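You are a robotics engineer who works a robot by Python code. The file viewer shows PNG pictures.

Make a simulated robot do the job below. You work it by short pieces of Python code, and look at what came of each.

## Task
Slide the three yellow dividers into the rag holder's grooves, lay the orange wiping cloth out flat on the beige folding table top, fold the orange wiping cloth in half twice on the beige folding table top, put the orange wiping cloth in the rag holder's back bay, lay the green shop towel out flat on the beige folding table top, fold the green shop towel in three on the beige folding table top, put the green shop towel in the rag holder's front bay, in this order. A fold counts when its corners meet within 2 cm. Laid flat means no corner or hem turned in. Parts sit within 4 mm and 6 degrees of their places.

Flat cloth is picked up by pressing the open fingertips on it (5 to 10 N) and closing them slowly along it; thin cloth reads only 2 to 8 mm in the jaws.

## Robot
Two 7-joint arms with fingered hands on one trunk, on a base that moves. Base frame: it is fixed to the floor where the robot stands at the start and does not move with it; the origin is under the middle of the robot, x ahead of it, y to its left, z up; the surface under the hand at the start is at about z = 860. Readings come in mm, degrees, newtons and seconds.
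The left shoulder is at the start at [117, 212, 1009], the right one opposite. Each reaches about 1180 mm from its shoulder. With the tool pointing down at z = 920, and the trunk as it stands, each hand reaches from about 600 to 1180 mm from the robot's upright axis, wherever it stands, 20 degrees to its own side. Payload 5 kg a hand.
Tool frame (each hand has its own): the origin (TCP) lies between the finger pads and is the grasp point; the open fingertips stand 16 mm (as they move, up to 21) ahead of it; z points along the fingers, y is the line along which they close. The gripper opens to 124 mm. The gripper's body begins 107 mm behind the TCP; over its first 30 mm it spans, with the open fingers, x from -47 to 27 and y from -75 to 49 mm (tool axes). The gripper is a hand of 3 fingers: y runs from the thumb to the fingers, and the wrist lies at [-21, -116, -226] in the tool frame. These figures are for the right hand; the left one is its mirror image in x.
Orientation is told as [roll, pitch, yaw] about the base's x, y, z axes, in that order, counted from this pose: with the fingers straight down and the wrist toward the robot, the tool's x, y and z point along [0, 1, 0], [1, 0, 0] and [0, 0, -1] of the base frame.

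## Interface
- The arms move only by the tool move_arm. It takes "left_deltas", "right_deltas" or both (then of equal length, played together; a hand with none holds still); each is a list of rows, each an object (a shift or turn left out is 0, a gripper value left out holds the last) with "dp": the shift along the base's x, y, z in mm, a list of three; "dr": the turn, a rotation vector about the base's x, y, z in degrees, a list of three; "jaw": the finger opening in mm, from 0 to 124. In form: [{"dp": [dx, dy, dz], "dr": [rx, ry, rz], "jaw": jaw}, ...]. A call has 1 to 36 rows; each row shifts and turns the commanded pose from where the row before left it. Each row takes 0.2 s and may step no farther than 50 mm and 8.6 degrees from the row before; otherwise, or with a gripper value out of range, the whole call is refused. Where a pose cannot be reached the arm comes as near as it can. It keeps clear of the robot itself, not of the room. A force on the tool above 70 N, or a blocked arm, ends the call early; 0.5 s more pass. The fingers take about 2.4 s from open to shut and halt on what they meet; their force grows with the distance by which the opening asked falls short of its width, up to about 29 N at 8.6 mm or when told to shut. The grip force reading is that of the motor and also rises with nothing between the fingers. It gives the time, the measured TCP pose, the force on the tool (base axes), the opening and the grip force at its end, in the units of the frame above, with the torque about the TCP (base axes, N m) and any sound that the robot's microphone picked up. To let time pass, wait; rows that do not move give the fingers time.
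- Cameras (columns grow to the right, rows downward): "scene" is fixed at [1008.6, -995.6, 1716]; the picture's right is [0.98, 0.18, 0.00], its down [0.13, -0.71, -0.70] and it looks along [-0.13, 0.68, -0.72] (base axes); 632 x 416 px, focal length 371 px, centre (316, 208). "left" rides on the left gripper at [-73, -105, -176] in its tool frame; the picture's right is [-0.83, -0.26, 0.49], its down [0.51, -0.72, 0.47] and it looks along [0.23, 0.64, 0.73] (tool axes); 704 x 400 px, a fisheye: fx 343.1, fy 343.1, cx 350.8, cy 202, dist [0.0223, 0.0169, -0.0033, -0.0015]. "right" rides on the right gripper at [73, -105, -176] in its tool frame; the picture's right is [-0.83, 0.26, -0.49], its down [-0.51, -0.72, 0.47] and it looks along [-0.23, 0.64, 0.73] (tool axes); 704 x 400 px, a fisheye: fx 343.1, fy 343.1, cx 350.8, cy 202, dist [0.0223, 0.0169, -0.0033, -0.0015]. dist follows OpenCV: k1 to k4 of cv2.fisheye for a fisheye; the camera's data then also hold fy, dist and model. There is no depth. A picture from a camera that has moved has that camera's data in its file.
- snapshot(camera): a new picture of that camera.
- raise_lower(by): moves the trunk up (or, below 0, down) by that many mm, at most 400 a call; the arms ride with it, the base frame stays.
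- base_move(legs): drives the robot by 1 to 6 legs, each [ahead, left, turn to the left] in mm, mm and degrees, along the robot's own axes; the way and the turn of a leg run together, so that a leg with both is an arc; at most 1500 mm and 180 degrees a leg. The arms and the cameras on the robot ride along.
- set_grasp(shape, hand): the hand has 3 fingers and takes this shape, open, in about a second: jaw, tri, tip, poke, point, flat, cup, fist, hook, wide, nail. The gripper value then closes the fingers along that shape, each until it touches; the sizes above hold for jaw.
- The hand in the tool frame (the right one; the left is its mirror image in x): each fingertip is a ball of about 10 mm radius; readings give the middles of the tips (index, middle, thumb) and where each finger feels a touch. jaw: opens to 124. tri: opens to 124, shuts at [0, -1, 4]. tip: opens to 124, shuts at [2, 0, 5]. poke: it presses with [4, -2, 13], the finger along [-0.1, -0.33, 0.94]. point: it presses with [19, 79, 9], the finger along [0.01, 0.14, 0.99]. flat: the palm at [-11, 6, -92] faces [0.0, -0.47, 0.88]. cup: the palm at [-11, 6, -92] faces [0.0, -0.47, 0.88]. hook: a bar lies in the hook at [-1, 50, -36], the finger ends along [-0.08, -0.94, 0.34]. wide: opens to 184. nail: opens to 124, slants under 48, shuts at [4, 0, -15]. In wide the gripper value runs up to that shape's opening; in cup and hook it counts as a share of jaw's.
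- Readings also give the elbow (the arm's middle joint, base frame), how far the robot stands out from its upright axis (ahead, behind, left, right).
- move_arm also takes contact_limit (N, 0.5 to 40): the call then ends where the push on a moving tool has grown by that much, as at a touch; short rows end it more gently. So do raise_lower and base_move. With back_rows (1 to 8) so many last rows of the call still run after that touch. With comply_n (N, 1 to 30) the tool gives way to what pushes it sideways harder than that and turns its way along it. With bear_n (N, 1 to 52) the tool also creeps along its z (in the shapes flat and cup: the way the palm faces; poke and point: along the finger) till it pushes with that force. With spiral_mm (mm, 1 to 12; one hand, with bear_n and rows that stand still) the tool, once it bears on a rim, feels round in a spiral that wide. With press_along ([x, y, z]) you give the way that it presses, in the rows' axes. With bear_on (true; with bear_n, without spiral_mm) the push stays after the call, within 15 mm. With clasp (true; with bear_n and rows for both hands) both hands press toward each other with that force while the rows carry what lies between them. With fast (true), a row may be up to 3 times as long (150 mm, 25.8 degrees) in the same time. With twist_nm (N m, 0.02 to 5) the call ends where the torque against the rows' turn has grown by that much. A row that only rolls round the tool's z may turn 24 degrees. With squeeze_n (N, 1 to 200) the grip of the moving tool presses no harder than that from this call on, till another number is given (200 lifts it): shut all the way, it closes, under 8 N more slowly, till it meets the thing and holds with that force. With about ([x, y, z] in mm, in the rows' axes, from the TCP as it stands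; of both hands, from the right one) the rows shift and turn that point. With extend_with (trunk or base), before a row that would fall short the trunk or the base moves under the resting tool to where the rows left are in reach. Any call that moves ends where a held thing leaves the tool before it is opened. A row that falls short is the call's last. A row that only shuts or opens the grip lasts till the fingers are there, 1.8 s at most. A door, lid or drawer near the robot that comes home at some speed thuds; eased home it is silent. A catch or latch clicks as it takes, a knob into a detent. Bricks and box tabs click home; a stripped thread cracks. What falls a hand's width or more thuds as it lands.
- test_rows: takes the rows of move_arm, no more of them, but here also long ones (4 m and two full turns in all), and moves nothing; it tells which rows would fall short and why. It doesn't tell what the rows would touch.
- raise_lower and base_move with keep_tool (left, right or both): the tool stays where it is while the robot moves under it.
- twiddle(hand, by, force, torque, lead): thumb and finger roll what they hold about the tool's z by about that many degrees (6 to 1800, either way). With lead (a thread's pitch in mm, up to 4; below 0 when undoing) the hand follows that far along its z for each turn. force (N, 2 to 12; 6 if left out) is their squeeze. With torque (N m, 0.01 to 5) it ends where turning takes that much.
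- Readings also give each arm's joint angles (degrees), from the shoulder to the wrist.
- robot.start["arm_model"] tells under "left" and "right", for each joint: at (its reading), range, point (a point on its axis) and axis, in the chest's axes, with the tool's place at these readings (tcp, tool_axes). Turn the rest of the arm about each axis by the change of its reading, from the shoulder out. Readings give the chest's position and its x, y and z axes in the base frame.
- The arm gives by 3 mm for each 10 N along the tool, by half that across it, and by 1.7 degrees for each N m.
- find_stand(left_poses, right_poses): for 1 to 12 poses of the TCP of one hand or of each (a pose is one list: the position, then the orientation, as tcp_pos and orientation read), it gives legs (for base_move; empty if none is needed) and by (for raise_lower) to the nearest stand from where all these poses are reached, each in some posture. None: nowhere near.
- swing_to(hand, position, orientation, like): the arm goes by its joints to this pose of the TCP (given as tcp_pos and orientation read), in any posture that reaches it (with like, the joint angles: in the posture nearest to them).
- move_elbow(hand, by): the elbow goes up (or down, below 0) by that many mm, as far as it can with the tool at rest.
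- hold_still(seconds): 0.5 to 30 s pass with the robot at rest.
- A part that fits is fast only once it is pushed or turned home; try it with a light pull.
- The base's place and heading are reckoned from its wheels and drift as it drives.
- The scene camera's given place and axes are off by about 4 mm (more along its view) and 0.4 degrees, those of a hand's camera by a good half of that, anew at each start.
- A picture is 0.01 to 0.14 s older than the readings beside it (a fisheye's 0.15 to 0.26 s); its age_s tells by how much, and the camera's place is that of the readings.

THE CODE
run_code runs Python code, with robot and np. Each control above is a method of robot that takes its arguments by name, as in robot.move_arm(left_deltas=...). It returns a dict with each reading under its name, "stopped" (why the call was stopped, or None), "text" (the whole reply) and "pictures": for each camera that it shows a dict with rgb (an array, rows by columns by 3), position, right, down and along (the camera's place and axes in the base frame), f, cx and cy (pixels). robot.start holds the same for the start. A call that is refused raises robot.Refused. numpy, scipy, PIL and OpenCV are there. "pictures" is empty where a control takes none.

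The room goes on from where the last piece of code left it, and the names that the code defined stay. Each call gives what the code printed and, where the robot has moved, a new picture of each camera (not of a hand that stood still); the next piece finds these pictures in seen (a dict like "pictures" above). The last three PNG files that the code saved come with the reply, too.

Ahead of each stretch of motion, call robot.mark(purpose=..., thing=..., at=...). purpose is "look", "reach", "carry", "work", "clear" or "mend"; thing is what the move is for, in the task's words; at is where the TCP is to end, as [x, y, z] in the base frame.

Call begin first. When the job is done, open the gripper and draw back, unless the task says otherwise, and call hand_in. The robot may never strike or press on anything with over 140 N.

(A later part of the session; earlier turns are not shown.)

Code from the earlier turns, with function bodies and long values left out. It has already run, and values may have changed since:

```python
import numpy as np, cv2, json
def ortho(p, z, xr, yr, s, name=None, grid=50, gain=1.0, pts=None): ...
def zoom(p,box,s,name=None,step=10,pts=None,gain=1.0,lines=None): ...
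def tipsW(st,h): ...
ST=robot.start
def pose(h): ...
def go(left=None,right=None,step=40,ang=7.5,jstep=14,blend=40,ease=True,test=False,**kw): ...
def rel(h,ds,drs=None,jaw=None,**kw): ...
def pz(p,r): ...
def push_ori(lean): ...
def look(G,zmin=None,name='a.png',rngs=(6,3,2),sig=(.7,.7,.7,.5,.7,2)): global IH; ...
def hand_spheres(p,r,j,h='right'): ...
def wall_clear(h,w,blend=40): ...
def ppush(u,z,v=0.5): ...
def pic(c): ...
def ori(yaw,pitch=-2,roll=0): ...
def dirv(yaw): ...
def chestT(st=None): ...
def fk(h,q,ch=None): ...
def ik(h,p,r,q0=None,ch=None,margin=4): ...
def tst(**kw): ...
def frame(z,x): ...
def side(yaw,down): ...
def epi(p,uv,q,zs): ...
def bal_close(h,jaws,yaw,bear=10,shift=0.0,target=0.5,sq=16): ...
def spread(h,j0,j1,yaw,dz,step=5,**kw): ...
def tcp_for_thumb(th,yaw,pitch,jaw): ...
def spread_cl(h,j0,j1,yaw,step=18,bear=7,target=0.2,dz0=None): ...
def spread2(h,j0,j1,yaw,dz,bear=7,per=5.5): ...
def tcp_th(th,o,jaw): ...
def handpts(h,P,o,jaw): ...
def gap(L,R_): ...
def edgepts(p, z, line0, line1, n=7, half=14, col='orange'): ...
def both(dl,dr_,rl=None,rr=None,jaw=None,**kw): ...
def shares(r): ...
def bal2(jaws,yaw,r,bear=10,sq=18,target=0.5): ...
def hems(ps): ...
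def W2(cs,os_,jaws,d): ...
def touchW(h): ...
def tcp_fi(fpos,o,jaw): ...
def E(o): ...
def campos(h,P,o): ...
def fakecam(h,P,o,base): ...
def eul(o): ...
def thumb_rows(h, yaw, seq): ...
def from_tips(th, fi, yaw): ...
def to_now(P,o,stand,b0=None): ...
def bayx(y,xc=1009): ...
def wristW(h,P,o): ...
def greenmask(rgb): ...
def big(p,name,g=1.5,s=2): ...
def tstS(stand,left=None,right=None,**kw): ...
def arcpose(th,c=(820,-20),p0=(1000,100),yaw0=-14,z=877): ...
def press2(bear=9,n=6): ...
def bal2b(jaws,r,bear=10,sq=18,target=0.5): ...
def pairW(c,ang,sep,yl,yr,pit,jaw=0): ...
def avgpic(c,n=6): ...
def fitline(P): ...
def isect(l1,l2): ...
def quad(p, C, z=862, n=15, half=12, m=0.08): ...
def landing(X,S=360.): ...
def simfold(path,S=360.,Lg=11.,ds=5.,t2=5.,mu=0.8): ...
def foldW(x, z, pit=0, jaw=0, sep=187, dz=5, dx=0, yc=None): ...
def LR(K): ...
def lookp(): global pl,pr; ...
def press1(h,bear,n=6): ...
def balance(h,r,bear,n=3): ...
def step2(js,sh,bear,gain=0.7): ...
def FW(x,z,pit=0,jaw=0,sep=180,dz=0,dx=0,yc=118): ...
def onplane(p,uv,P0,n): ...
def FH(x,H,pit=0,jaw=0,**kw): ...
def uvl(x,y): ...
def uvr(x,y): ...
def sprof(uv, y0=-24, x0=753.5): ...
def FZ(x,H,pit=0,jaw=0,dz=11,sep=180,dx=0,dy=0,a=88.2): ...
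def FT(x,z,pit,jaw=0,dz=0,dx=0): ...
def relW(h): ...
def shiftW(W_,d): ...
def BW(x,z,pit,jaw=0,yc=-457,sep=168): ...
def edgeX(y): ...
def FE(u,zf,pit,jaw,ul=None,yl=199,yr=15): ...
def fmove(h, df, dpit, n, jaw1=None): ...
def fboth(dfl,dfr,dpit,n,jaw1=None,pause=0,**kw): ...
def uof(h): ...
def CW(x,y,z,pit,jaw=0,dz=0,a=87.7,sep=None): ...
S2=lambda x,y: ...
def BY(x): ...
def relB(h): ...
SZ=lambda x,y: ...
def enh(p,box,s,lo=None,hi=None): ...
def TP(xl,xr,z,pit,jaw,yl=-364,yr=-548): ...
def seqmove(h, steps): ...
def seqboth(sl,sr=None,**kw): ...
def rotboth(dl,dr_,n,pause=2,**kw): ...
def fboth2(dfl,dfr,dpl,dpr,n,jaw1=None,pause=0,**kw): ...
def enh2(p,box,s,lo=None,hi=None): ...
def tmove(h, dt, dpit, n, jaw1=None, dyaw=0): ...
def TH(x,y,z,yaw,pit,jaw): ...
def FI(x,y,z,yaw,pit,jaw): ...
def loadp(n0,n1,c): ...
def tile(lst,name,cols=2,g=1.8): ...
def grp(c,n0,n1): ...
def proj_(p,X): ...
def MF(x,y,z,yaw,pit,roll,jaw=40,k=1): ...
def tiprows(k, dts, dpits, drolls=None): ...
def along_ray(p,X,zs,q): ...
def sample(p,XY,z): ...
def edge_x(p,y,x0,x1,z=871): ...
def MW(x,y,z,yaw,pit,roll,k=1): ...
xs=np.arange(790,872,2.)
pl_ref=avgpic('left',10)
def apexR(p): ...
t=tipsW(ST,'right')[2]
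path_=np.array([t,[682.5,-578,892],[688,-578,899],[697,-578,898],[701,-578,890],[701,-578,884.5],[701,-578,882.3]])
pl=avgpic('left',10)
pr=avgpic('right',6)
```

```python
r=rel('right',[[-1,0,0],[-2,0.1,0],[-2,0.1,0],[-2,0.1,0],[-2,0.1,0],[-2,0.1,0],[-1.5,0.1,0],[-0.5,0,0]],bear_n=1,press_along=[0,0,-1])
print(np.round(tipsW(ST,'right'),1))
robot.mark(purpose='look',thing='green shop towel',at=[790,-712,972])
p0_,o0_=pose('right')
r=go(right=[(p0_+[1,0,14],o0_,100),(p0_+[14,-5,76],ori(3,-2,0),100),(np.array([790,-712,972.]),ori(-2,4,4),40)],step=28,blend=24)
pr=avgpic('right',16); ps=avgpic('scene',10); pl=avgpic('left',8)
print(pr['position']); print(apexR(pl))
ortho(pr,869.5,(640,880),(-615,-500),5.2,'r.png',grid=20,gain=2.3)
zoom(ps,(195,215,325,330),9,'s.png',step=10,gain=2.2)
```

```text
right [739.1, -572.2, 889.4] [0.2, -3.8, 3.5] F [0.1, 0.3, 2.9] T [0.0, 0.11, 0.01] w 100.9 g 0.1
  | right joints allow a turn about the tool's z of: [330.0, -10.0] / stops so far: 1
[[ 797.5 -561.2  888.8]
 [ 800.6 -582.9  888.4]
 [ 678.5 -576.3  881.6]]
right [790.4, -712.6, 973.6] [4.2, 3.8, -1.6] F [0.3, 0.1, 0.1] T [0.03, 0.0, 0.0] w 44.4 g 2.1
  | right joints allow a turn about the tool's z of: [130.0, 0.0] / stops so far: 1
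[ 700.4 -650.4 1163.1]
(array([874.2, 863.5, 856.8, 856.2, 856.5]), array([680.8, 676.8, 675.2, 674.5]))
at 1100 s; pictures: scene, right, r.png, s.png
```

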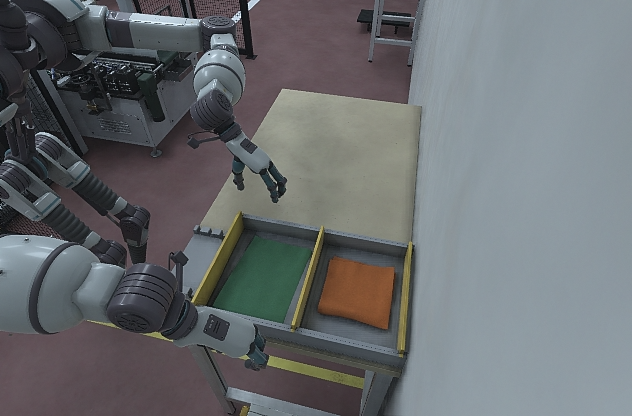

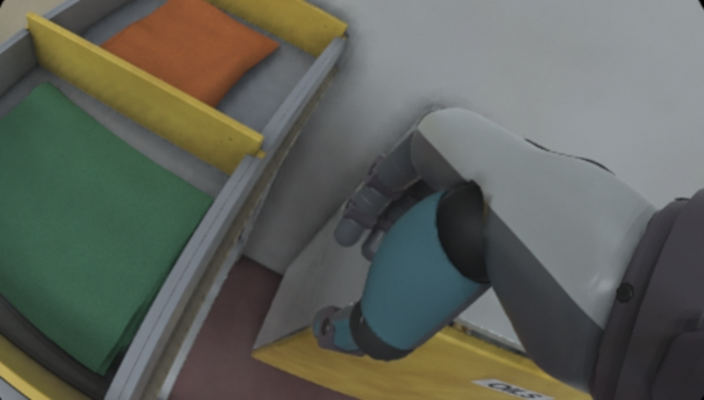

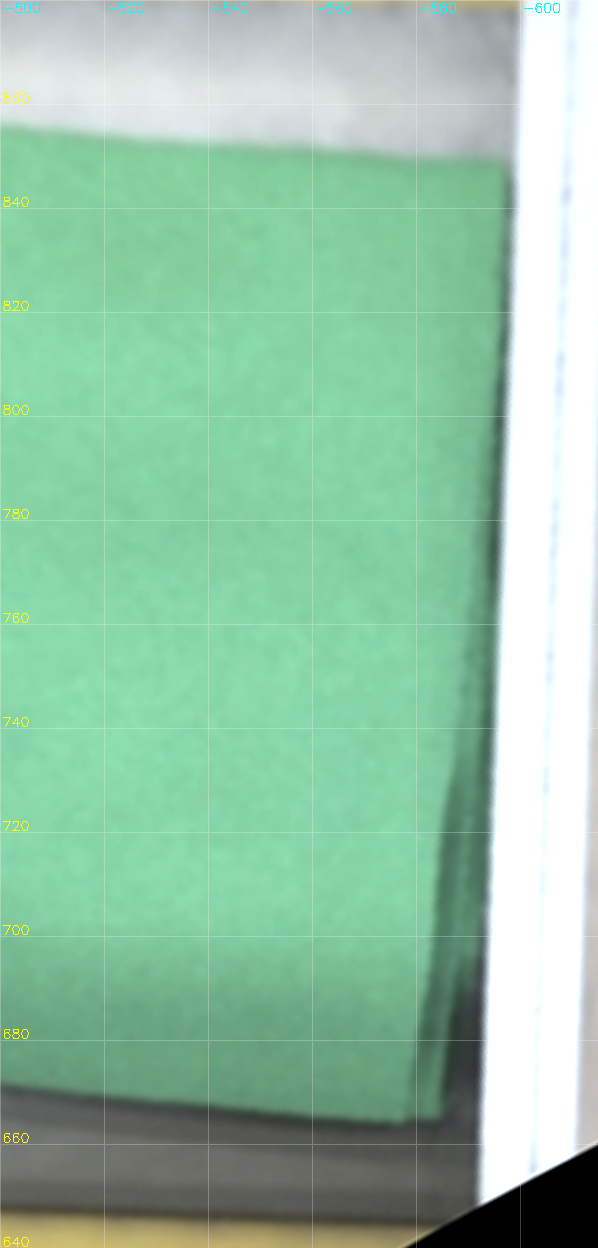

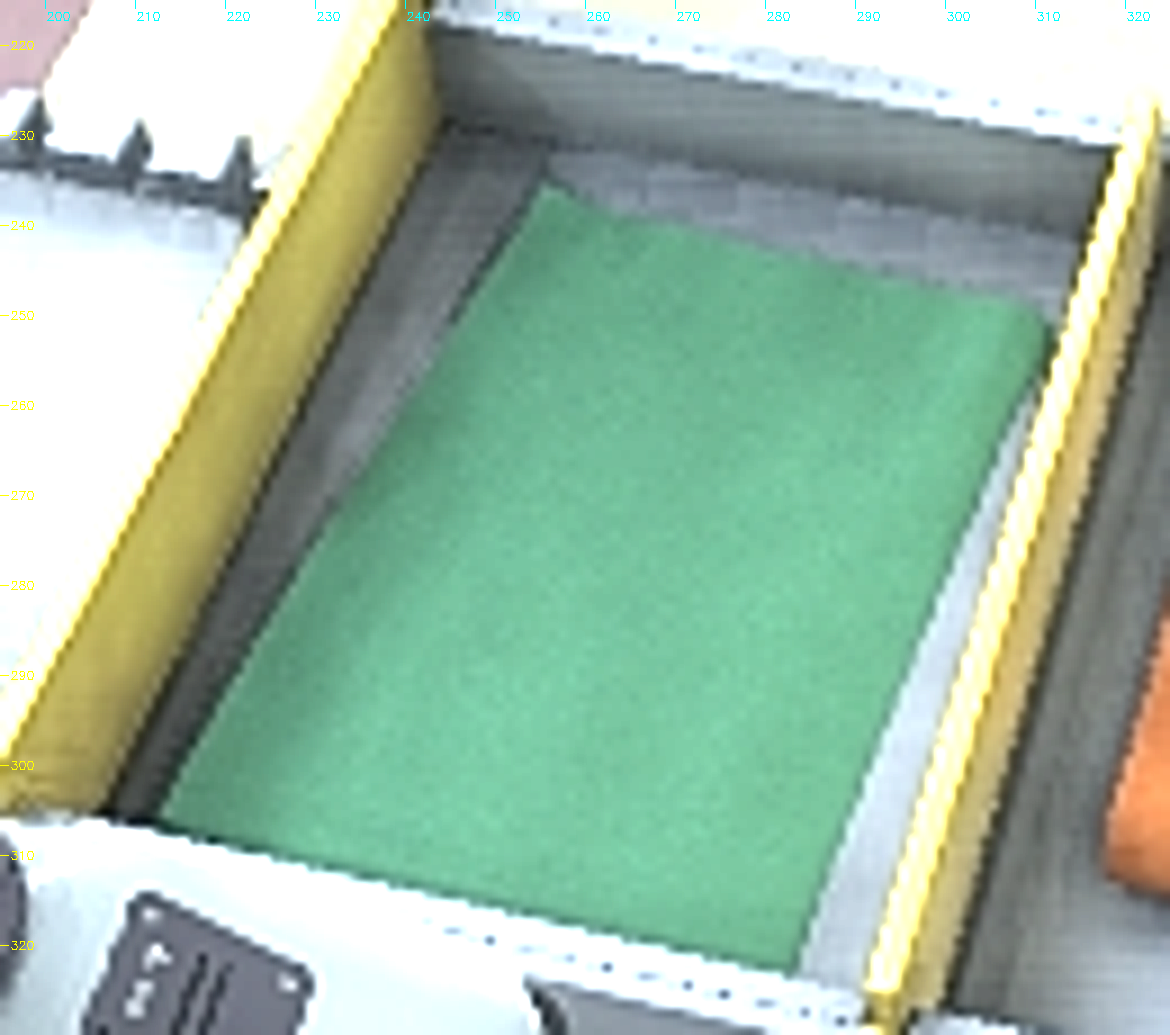

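```python
pr=avgpic('right',30); prS=pr
ortho(pr,869.5,(770,860),(-606,-580),14,'r.png',grid=10,gain=2.7)
ortho(pr,869.5,(655,780),(-605,-570),10,'a.png',grid=10,gain=3.2)
np.set_printoptions(linewidth=200)
for x in np.arange(770,856,3.):
    ys=np.arange(-588,-602,-0.1); c=np.mean([sample(pr,np.c_[np.full(len(ys),x+d),ys],869.5) for d in (-1,0,1)],0); g=(c[:,1]-c[:,0])
    i=np.argmax(g<(g[:8].mean()+2)/2); j=np.argmax(g<10); k=np.argmin(c[:,1])
    print(x,round(ys[i],1),round(ys[j],1),round(ys[k],1),np.round(c[k]).astype(int), np.round(g[40::10]).astype(int))
```

```text
770.0 -594.4 -596.2 -594.9 [32 46 40] [25 22 18 14 10  8  7  6  6  6]
773.0 -594.5 -596.0 -594.9 [30 44 38] [26 22 18 14 10  8  7  6  6  6]
776.0 -594.6 -596.2 -594.9 [30 44 37] [25 22 18 14 10  8  6  6  6  6]
779.0 -594.7 -596.5 -595.1 [32 47 40] [26 23 19 15 11  8  7  6  6  5]
782.0 -595.0 -596.6 -595.2 [34 49 43] [27 24 20 16 12  9  7  6  6  6]
785.0 -595.2 -596.9 -595.4 [35 50 43] [27 24 21 17 13 10  7  6  6  6]
788.0 -595.5 -597.0 -595.4 [35 52 44] [27 25 22 18 14 10  7  6  7  6]
791.0 -595.6 -597.1 -595.7 [35 51 44] [28 25 22 19 14 10  8  6  7  6]
794.0 -595.5 -597.2 -595.7 [34 50 42] [28 25 23 19 14 10  8  7  7  6]
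797.0 -595.7 -597.0 -595.9 [35 50 43] [29 27 24 20 15 10  8  7  6  6]
800.0 -595.8 -597.1 -596.0 [34 49 42] [29 27 25 21 15 10  7  6  6  6]
803.0 -596.1 -597.4 -596.3 [36 51 45] [29 28 26 22 17 12  8  7  7  7]
806.0 -596.3 -597.6 -596.3 [36 52 45] [30 29 27 23 18 12  8  7  6  6]
809.0 -596.6 -597.9 -596.3 [41 59 50] [30 30 28 26 20 14 10  8  7  7]
812.0 -596.8 -597.9 -596.7 [40 57 49] [31 30 29 26 21 15 10  7  6  6]
815.0 -596.9 -598.0 -596.8 [40 57 49] [30 30 30 27 22 16 10  7  6  6]
818.0 -597.2 -598.2 -597.1 [45 61 54] [30 30 29 27 23 17 11  7  6  6]
821.0 -597.1 -598.1 -597.1 [42 58 50] [30 30 29 28 23 17 10  7  6  6]
824.0 -597.2 -598.1 -597.1 [44 60 52] [30 30 29 27 23 17 11  7  6  6]
827.0 -597.2 -598.2 -597.1 [44 61 53] [30 30 28 26 23 17 11  7  6  5]
830.0 -597.3 -598.3 -597.2 [47 64 56] [30 30 28 27 23 18 11  7  5  6]
833.0 -597.5 -598.4 -597.3 [47 64 55] [30 30 30 28 25 19 12  7  6  6]
836.0 -597.7 -598.6 -597.5 [50 67 59] [30 29 29 28 25 20 13  8  6  6]
839.0 -597.7 -598.7 -597.6 [47 63 55] [30 30 29 29 26 20 14  8  6  5]
842.0 -597.8 -598.9 -597.7 [47 63 54] [30 29 29 28 26 21 14  9  6  5]
845.0 -597.8 -598.7 -597.7 [50 66 58] [29 28 28 28 26 20 14  9  6  5]
848.0 -597.6 -598.2 -597.2 [59 73 65] [22 22 22 21 19 15 11  7  5  5]
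851.0 -597.1 -588.0 -591.7 [69 77 74] [7 7 7 7 6 5 4 4 5 6]
854.0 -588.0 -588.0 -592.4 [76 79 80] [3 3 3 3 3 3 3 4 5 5]
at 1100 s; pictures: r.png, a.png
```

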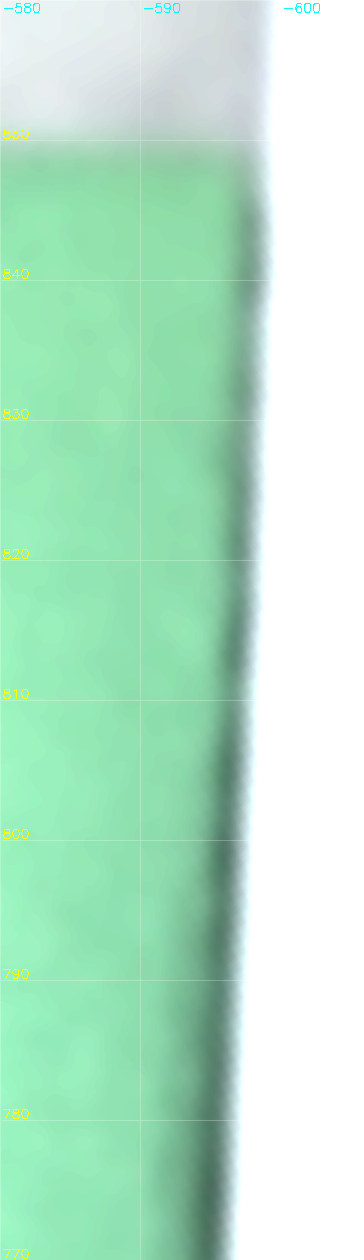

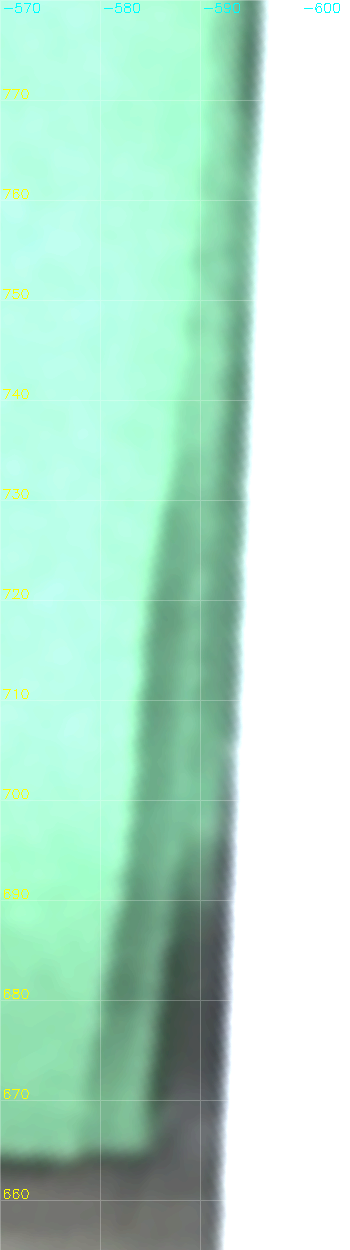

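```python
robot.mark(purpose='look',thing='green shop towel',at=[810,-682,968])
r=go(right=[(np.array([810,-682,968.]),ori(-2,4,4),40)],step=16)
pr=avgpic('right',30); prS=pr; print(pr['position'])
ortho(pr,869.5,(770,860),(-610,-580),14,'r.png',grid=10,gain=2.7)
ortho(pr,869.5,(655,780),(-605,-570),10,'a.png',grid=10,gain=3.2)
for x in np.arange(790,856,3.):
    ys=np.arange(-588,-606,-0.1); c=np.mean([sample(pr,np.c_[np.full(len(ys),x+d),ys],869.5) for d in (-1,0,1)],0); g=(c[:,1]-c[:,0])
    i=np.argmax(g<(g[:8].mean()+2)/2); j=np.argmax(g<8); k=np.argmin(c[:,1])
    print(x,round(ys[i],1),round(ys[j],1),round(ys[k],1),np.round(c[k]).astype(int), np.round(g[60::10]).astype(int))
```

```text
right [809.4, -681.0, 966.9] [4.0, 4.2, -2.1] F [0.0, -0.1, 0.6] T [-0.01, 0.01, 0.0] w 40.9 g 0.1
  | right joints allow a turn about the tool's z of: [120.0, 0.0] / stops so far: 1
[ 719.7 -617.1 1156.4]
790.0 -594.7 -596.4 -594.4 [36 52 44] [18 14 10  6  4  4  4  5  6  6  6  6]
793.0 -594.7 -596.4 -594.4 [37 53 45] [18 14 10  6  4  4  4  5  5  6  6  7]
796.0 -594.6 -596.4 -595.0 [37 51 45] [18 14 10  5  4  4  4  5  6  6  6  7]
799.0 -594.6 -596.3 -594.9 [34 49 42] [18 14  9  6  4  3  4  5  5  6  6  6]
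802.0 -594.5 -596.3 -595.0 [35 49 43] [18 13  9  5  4  3  4  5  5  6  6  6]
805.0 -594.8 -596.3 -595.4 [37 49 44] [19 14  9  5  4  3  4  5  5  6  6  6]
808.0 -594.9 -596.3 -595.4 [36 48 43] [21 15  9  5  4  4  4  5  5  6  6  6]
811.0 -595.1 -596.5 -595.9 [39 49 46] [22 16 10  6  4  3  4  4  5  6  6  6]
814.0 -595.1 -596.5 -596.4 [41 49 47] [23 16 10  5  3  3  4  4  5  5  6  6]
817.0 -595.4 -596.6 -596.4 [40 49 46] [24 18 11  6  4  3  3  4  5  5  6  6]
820.0 -595.3 -596.6 -596.5 [43 51 49] [23 18 11  6  4  3  3  4  5  5  5  6]
823.0 -595.0 -596.2 -596.7 [48 54 54] [22 16  9  5  3  3  4  4  4  5  6  6]
826.0 -594.9 -596.2 -596.6 [50 56 56] [22 15  9  5  4  3  3  4  5  5  6  6]
829.0 -595.1 -596.3 -597.2 [50 55 56] [23 16  9  5  3  3  3  3  4  5  6  6]
832.0 -595.1 -596.3 -597.2 [49 54 55] [23 16 10  5  3  3  3  3  5  5  6  6]
835.0 -595.3 -596.4 -597.4 [50 54 55] [24 17 10  5  3  3  2  2  4  4  5  6]
838.0 -595.3 -596.5 -597.5 [48 52 53] [24 18 11  5  3  2  2  2  3  4  5  6]
841.0 -595.5 -596.6 -597.6 [49 53 53] [25 19 12  6  3  2  2  3  3  4  5  6]
844.0 -595.6 -596.6 -598.6 [55 58 59] [24 19 11  6  3  2  3  3  4  5  5  6]
847.0 -595.7 -596.1 -598.3 [61 63 64] [15 12  8  5  3  3  2  3  3  4  5  6]
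850.0 -596.5 -588.0 -599.8 [66 68 69] [4 4 4 3 3 3 2 3 4 4 5 5]
853.0 -593.2 -588.0 -600.9 [69 72 73] [2 3 3 3 3 3 3 3 4 4 5 6]
at 1101 s; pictures: scene, right, r.png, a.png
```

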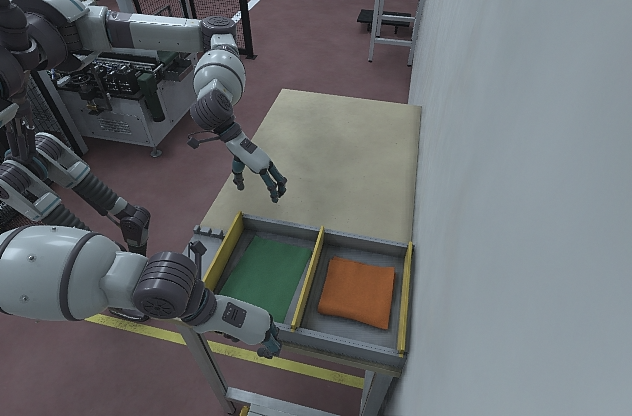

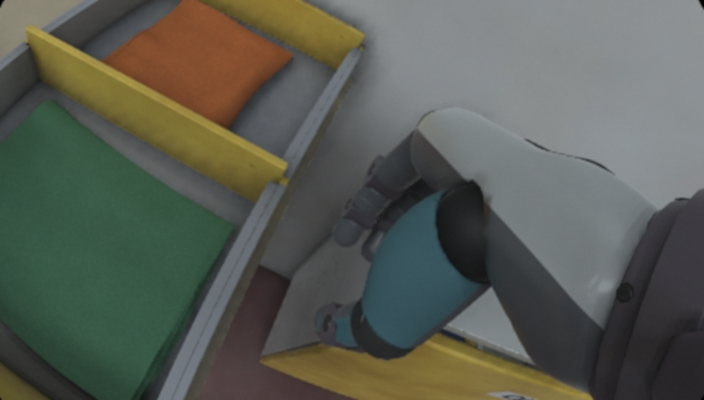

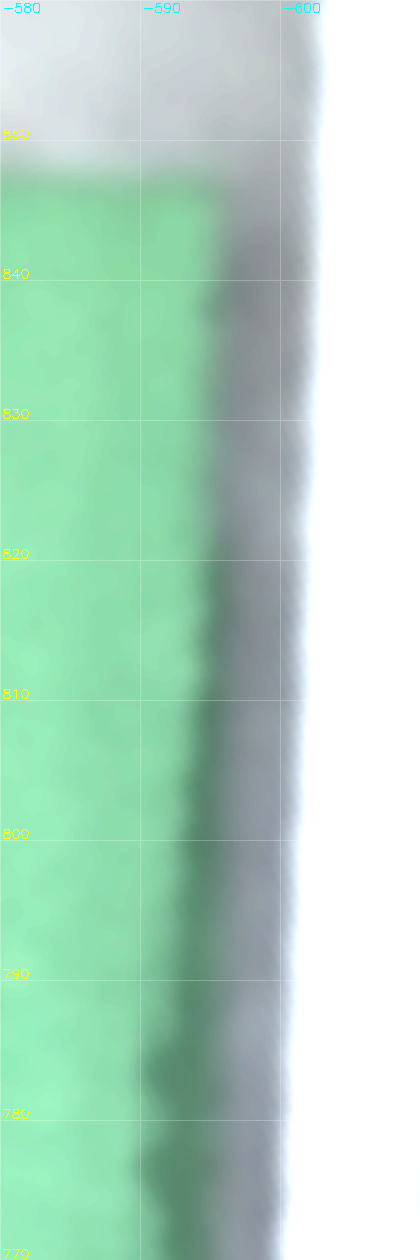

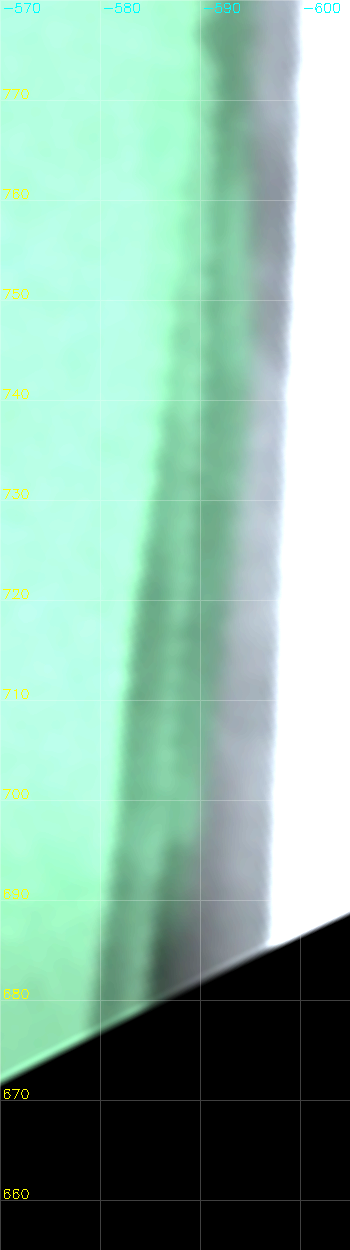

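```python
pl=avgpic('left',16); ps=avgpic('scene',16)
print(pl['position'])
def edge_y(p,x,y0,y1,z=869):
    ys=np.arange(y0,y1,0.2*np.sign(y1-y0)); g=0
    for dx in (-2,-1,0,1,2):
        c=sample(p,np.c_[np.full(len(ys),x+dx),ys],z); g=g+c[:,1]-c[:,0]
    if np.isnan(g).any(): return np.nan
    lo=np.median(g[:12]); hi=np.median(g[-20:]); i=np.argmax(g>(lo+hi)/2); return ys[i]
def profile(pA,pB,xs,y0,y1,offB=(0,0)):
    xa=np.arange(690,885,2.); EA=np.array([edge_y(pA,x,y0,y1) for x in xa]); EB=np.array([edge_y(pB,x,y0+15,y1) for x in xa])
    out=[]
    for x in xs:
        X=np.array([x,np.interp(x,xa,EA),869.]); c=pA['position']; best=None
        for z in np.arange(860,905,0.5):
            Y=c+(X-c)*(z-c[2])/(869-c[2]); cb=pB['position']; Zp=cb+(Y-cb)*(869-cb[2])/(z-cb[2])
            e=Zp[1]+offB[1]-np.interp(Zp[0]+offB[0],xa,EB)
            if best is None or abs(e)<best[0]: best=(abs(e),Y)
        out.append(best[1])
    return np.array(out)
Pf=profile(pl,ps,np.arange(708,878,6.),-328,-375,offB=(3,0))
print(np.round(Pf,1))
ortho(pl,869,(680,890),(-420,-315),5.5,'l.png',grid=20,gain=2.5)
ortho(ps,869,(680,890),(-420,-315),5.5,'s.png',grid=20,gain=2.3)
```

```text
[ 574.7 -298.1 1145.3]
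[[ 703.7 -340.6  878. ]
 [ 710.2 -341.   876.5]
 [ 717.9 -341.8  873. ]
 [ 724.1 -342.4  872.5]
 [ 730.3 -343.1  872. ]
 [ 735.9 -343.4  872.5]
 [ 741.2 -344.   873.5]
 [ 746.5 -344.7  874.5]
 [ 752.4 -345.4  874.5]
 [ 758.3 -346.   874.5]
 [ 764.5 -346.5  874. ]
 [ 770.8 -347.2  873.5]
 [ 777.  -347.9  873. ]
 [ 782.6 -348.4  873.5]
 [ 787.7 -349.   874.5]
 [ 794.4 -349.5  873.5]
 [ 799.9 -350.2  874. ]
 [ 806.2 -350.5  873.5]
 [ 812.5 -350.6  873. ]
 [ 818.9 -351.1  872.5]
 [ 825.3 -351.4  872. ]
 [ 831.2 -352.   872. ]
 [ 837.1 -352.   872. ]
 [ 843.1 -352.2  872. ]
 [ 848.5 -352.5  872.5]
 [ 853.4 -353.1  873.5]
 [ 858.8 -353.8  874. ]
 [ 865.2 -355.1  873.5]
 [ 872.2 -355.7  872.5]]
at 1101 s; pictures: l.png, s.png
```

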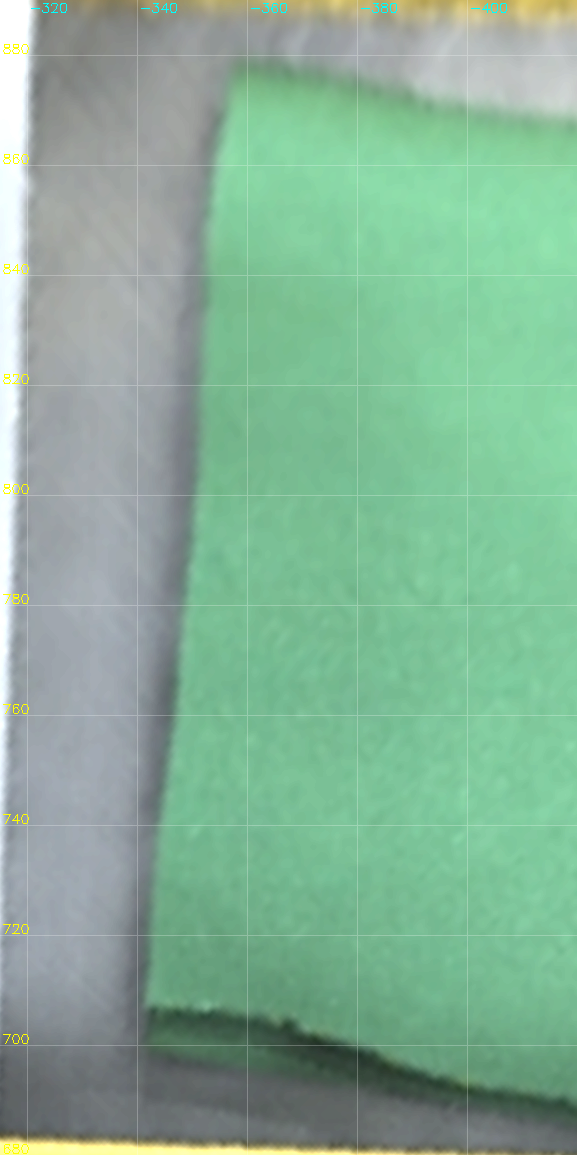

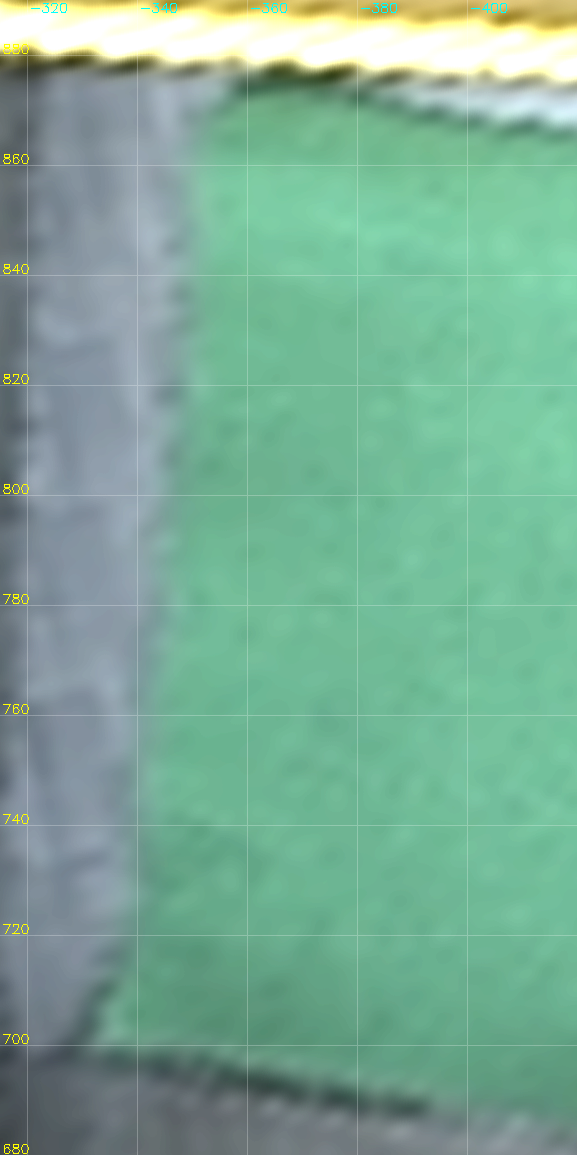

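```python
robot.mark(purpose='mend',thing='green shop towel',at=[742,-562,890])
r=go(right=[MF(800,-610,968,-2,6,3),MF(773,-577,945,-2,8,0),MF(772,-577,892,-2,8,0)],step=28,blend=22)
r=rel('right',[[0,0,-4],[0,0,-3],[0,0,-2],[0,0,-1.5],[0,0,-1.5],[0,0,-1.5]],contact_limit=2.5)
t=tipsW(ST,'right'); print(np.round(t,1))
if t[:2,2].min()<885:
    robot.mark(purpose='mend',thing='green shop towel',at=[796,-552,890])
    st_=np.array([0,1.5,3,4.5,5.5,6,6,5.5,4,2.5,1.5])
    r=rel('right',[[s,s*0.2,0] for s in st_],bear_n=3.5,press_along=[0,0,-1])
    print(np.round(tipsW(ST,'right'),1))
pl=avgpic('left',8); pr=avgpic('right',6); ps=avgpic('scene',8)
ortho(pl,869,(660,900),(-620,-310),3.8,'l.png',grid=20,gain=2.5)
ortho(pr,875,(630,900),(-615,-305),3.3,'r.png',grid=50,gain=2.1)
zoom(ps,(195,215,325,335),9,'s.png',step=10,gain=2.3)
```

```text
right [744.5, -563.9, 899.8] [-0.3, 7.9, -2.2] F [1.2, 0.6, -0.7] T [0.02, -0.02, 0.03] w 41.0 g 0.0
  | right joints allow a turn about the tool's z of: [160.0, -10.0] / stops so far: 1
STOPPED: stopped in row 6 (right hand): the force on the tool changed by as much as was asked; the commanded pose now lies on the row's line, as far along as the tool got
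right [743.0, -562.9, 890.7] [-0.3, 7.8, -2.1] F [0.0, 0.5, 1.3] T [-0.03, -0.05, 0.04] w 39.7 g 0.1
  | right joints allow a turn about the tool's z of: [160.0, -10.0] / stops so far: 1 / stopped in row 6 (right hand): the force on the tool changed by as much as was asked; the commanded pose now lies on the row's line, as far along as the tool got
[[ 772.9 -555.6  880.7]
 [ 770.1 -579.4  881.4]
 [ 712.9 -562.5  891.7]]
right [783.5, -554.9, 890.4] [-0.2, 7.8, -2.1] F [-0.1, 0.2, 3.1] T [-0.02, -0.07, 0.01] w 40.5 g 0.0
  | right joints allow a turn about the tool's z of: [130.0, -10.0] / stops so far: 1
[[ 813.9 -548.   881.3]
 [ 811.4 -571.5  881.8]
 [ 753.4 -554.5  891.4]]
at 1108 s; pictures: scene, right, l.png, r.png, s.png
```

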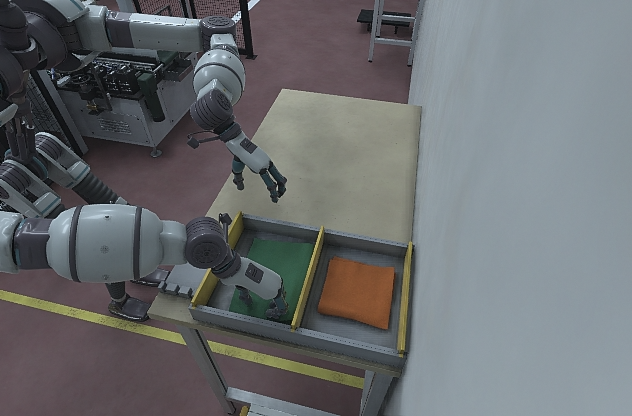

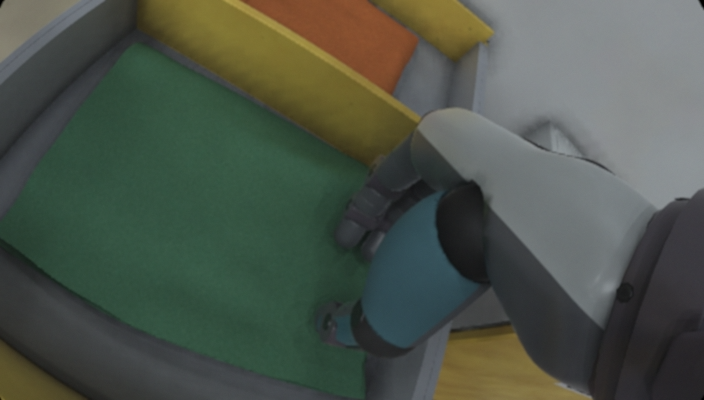

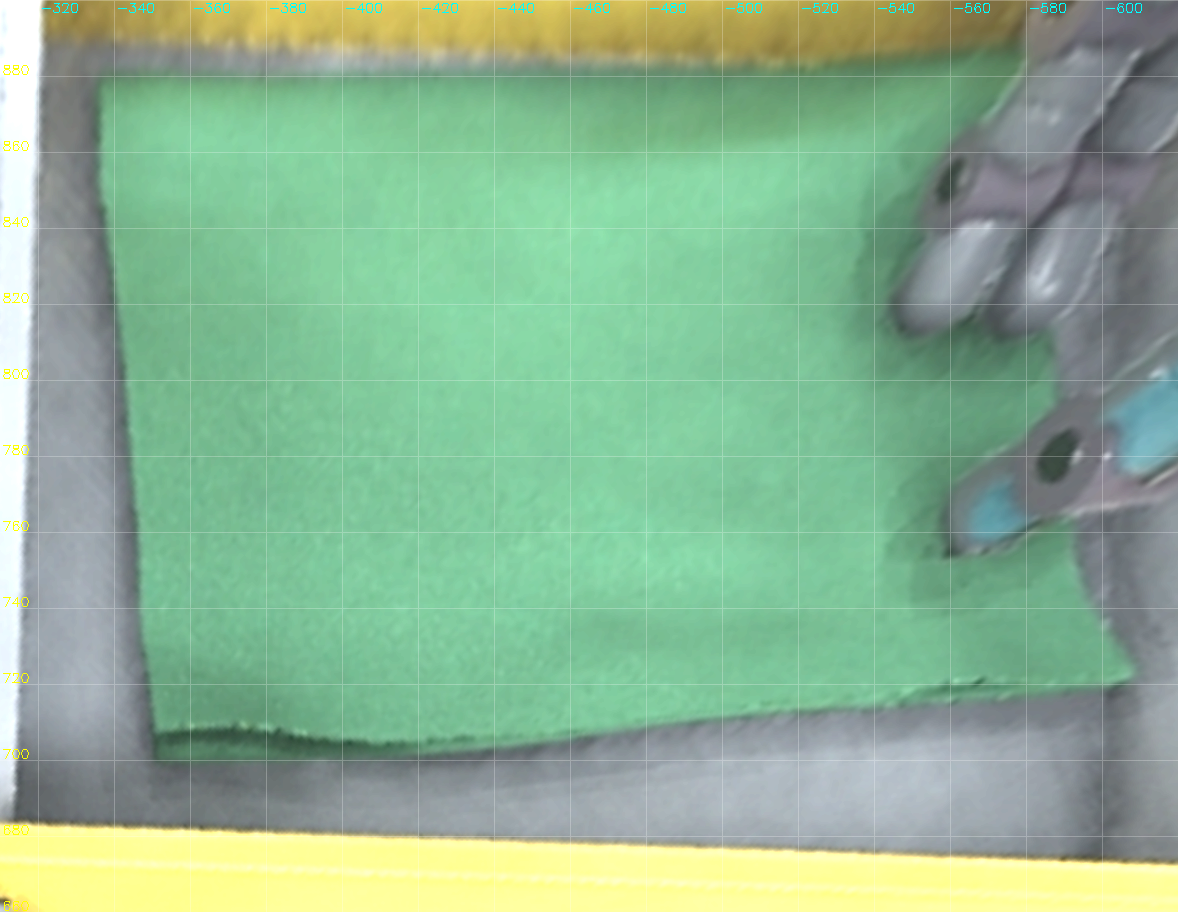

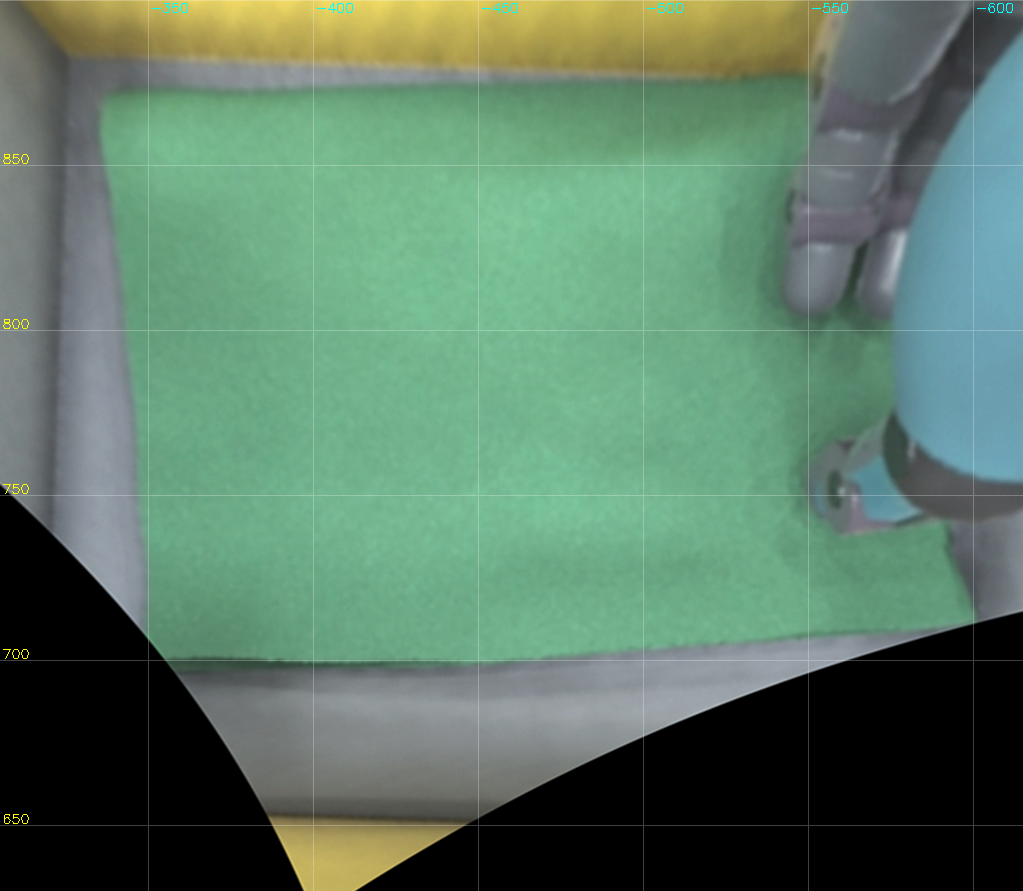

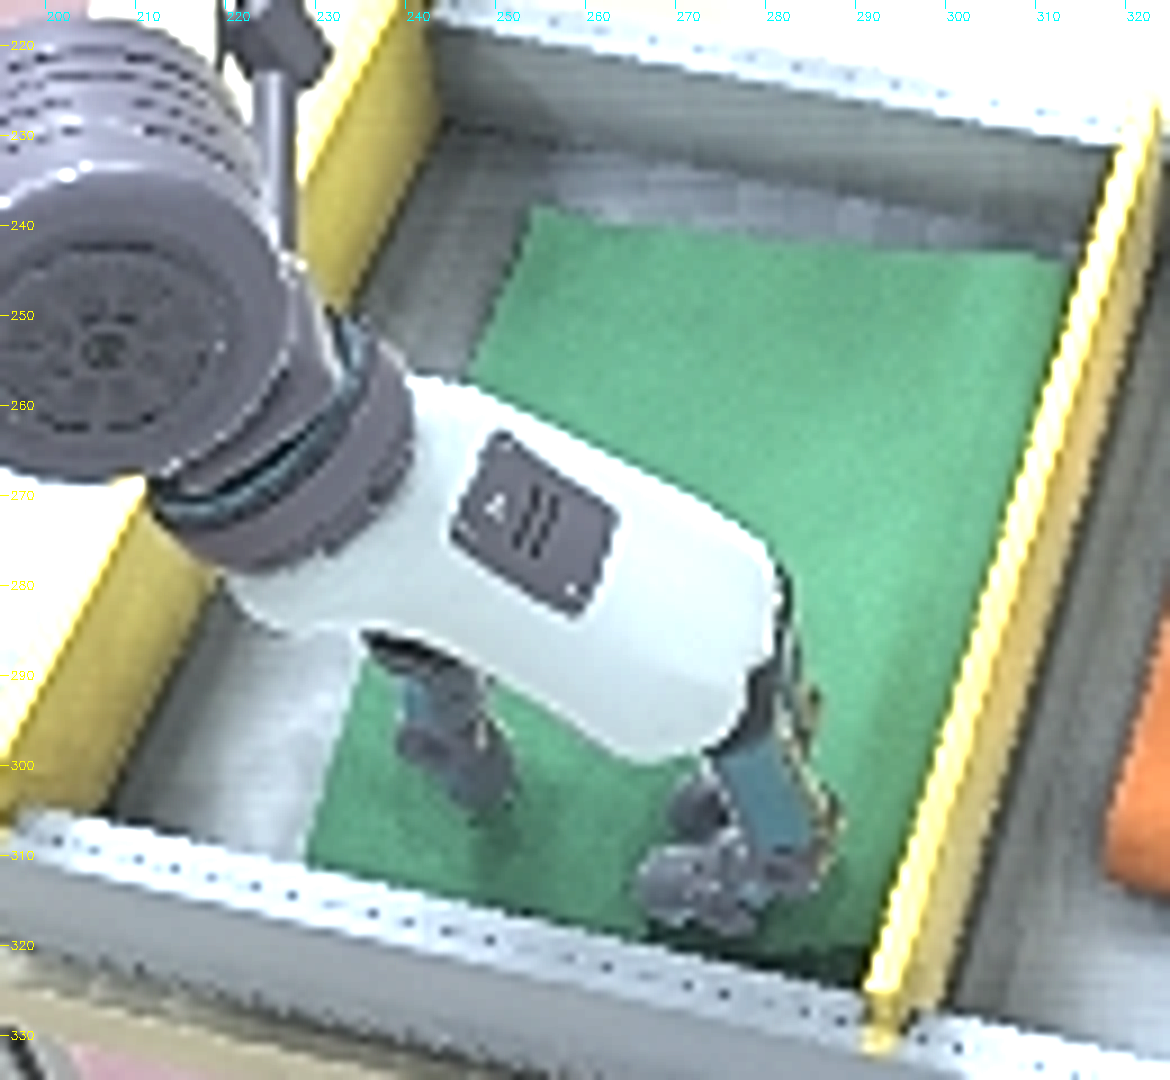

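```python
st_=np.array([1,2,3,3,2.5,1.5,1])
r=rel('right',[[s,s*0.2,0] for s in st_],bear_n=3.5,press_along=[0,0,-1])
print(np.round(tipsW(ST,'right'),1))
pl=avgpic('left',8); pr=avgpic('right',6); ps=avgpic('scene',8)
ortho(pl,869,(660,900),(-620,-310),3.8,'l.png',grid=20,gain=2.5)
ortho(pr,875,(630,900),(-615,-305),3.3,'r.png',grid=50,gain=2.1)
zoom(ps,(240,285,310,335),16,'s.png',step=5,gain=2.8)
```

```text
right [796.8, -550.4, 889.8] [-0.3, 7.7, -2.2] F [-0.4, -0.2, 4.7] T [0.0, -0.09, -0.04] w 40.9 g 0.0
  | right joints allow a turn about the tool's z of: [130.0, -10.0] / stops so far: 1
[[ 825.9 -542.5  880.4]
 [ 825.6 -567.   881.2]
 [ 766.7 -550.   890.8]]
at 1110 s; pictures: scene, right, l.png, r.png, s.png
```

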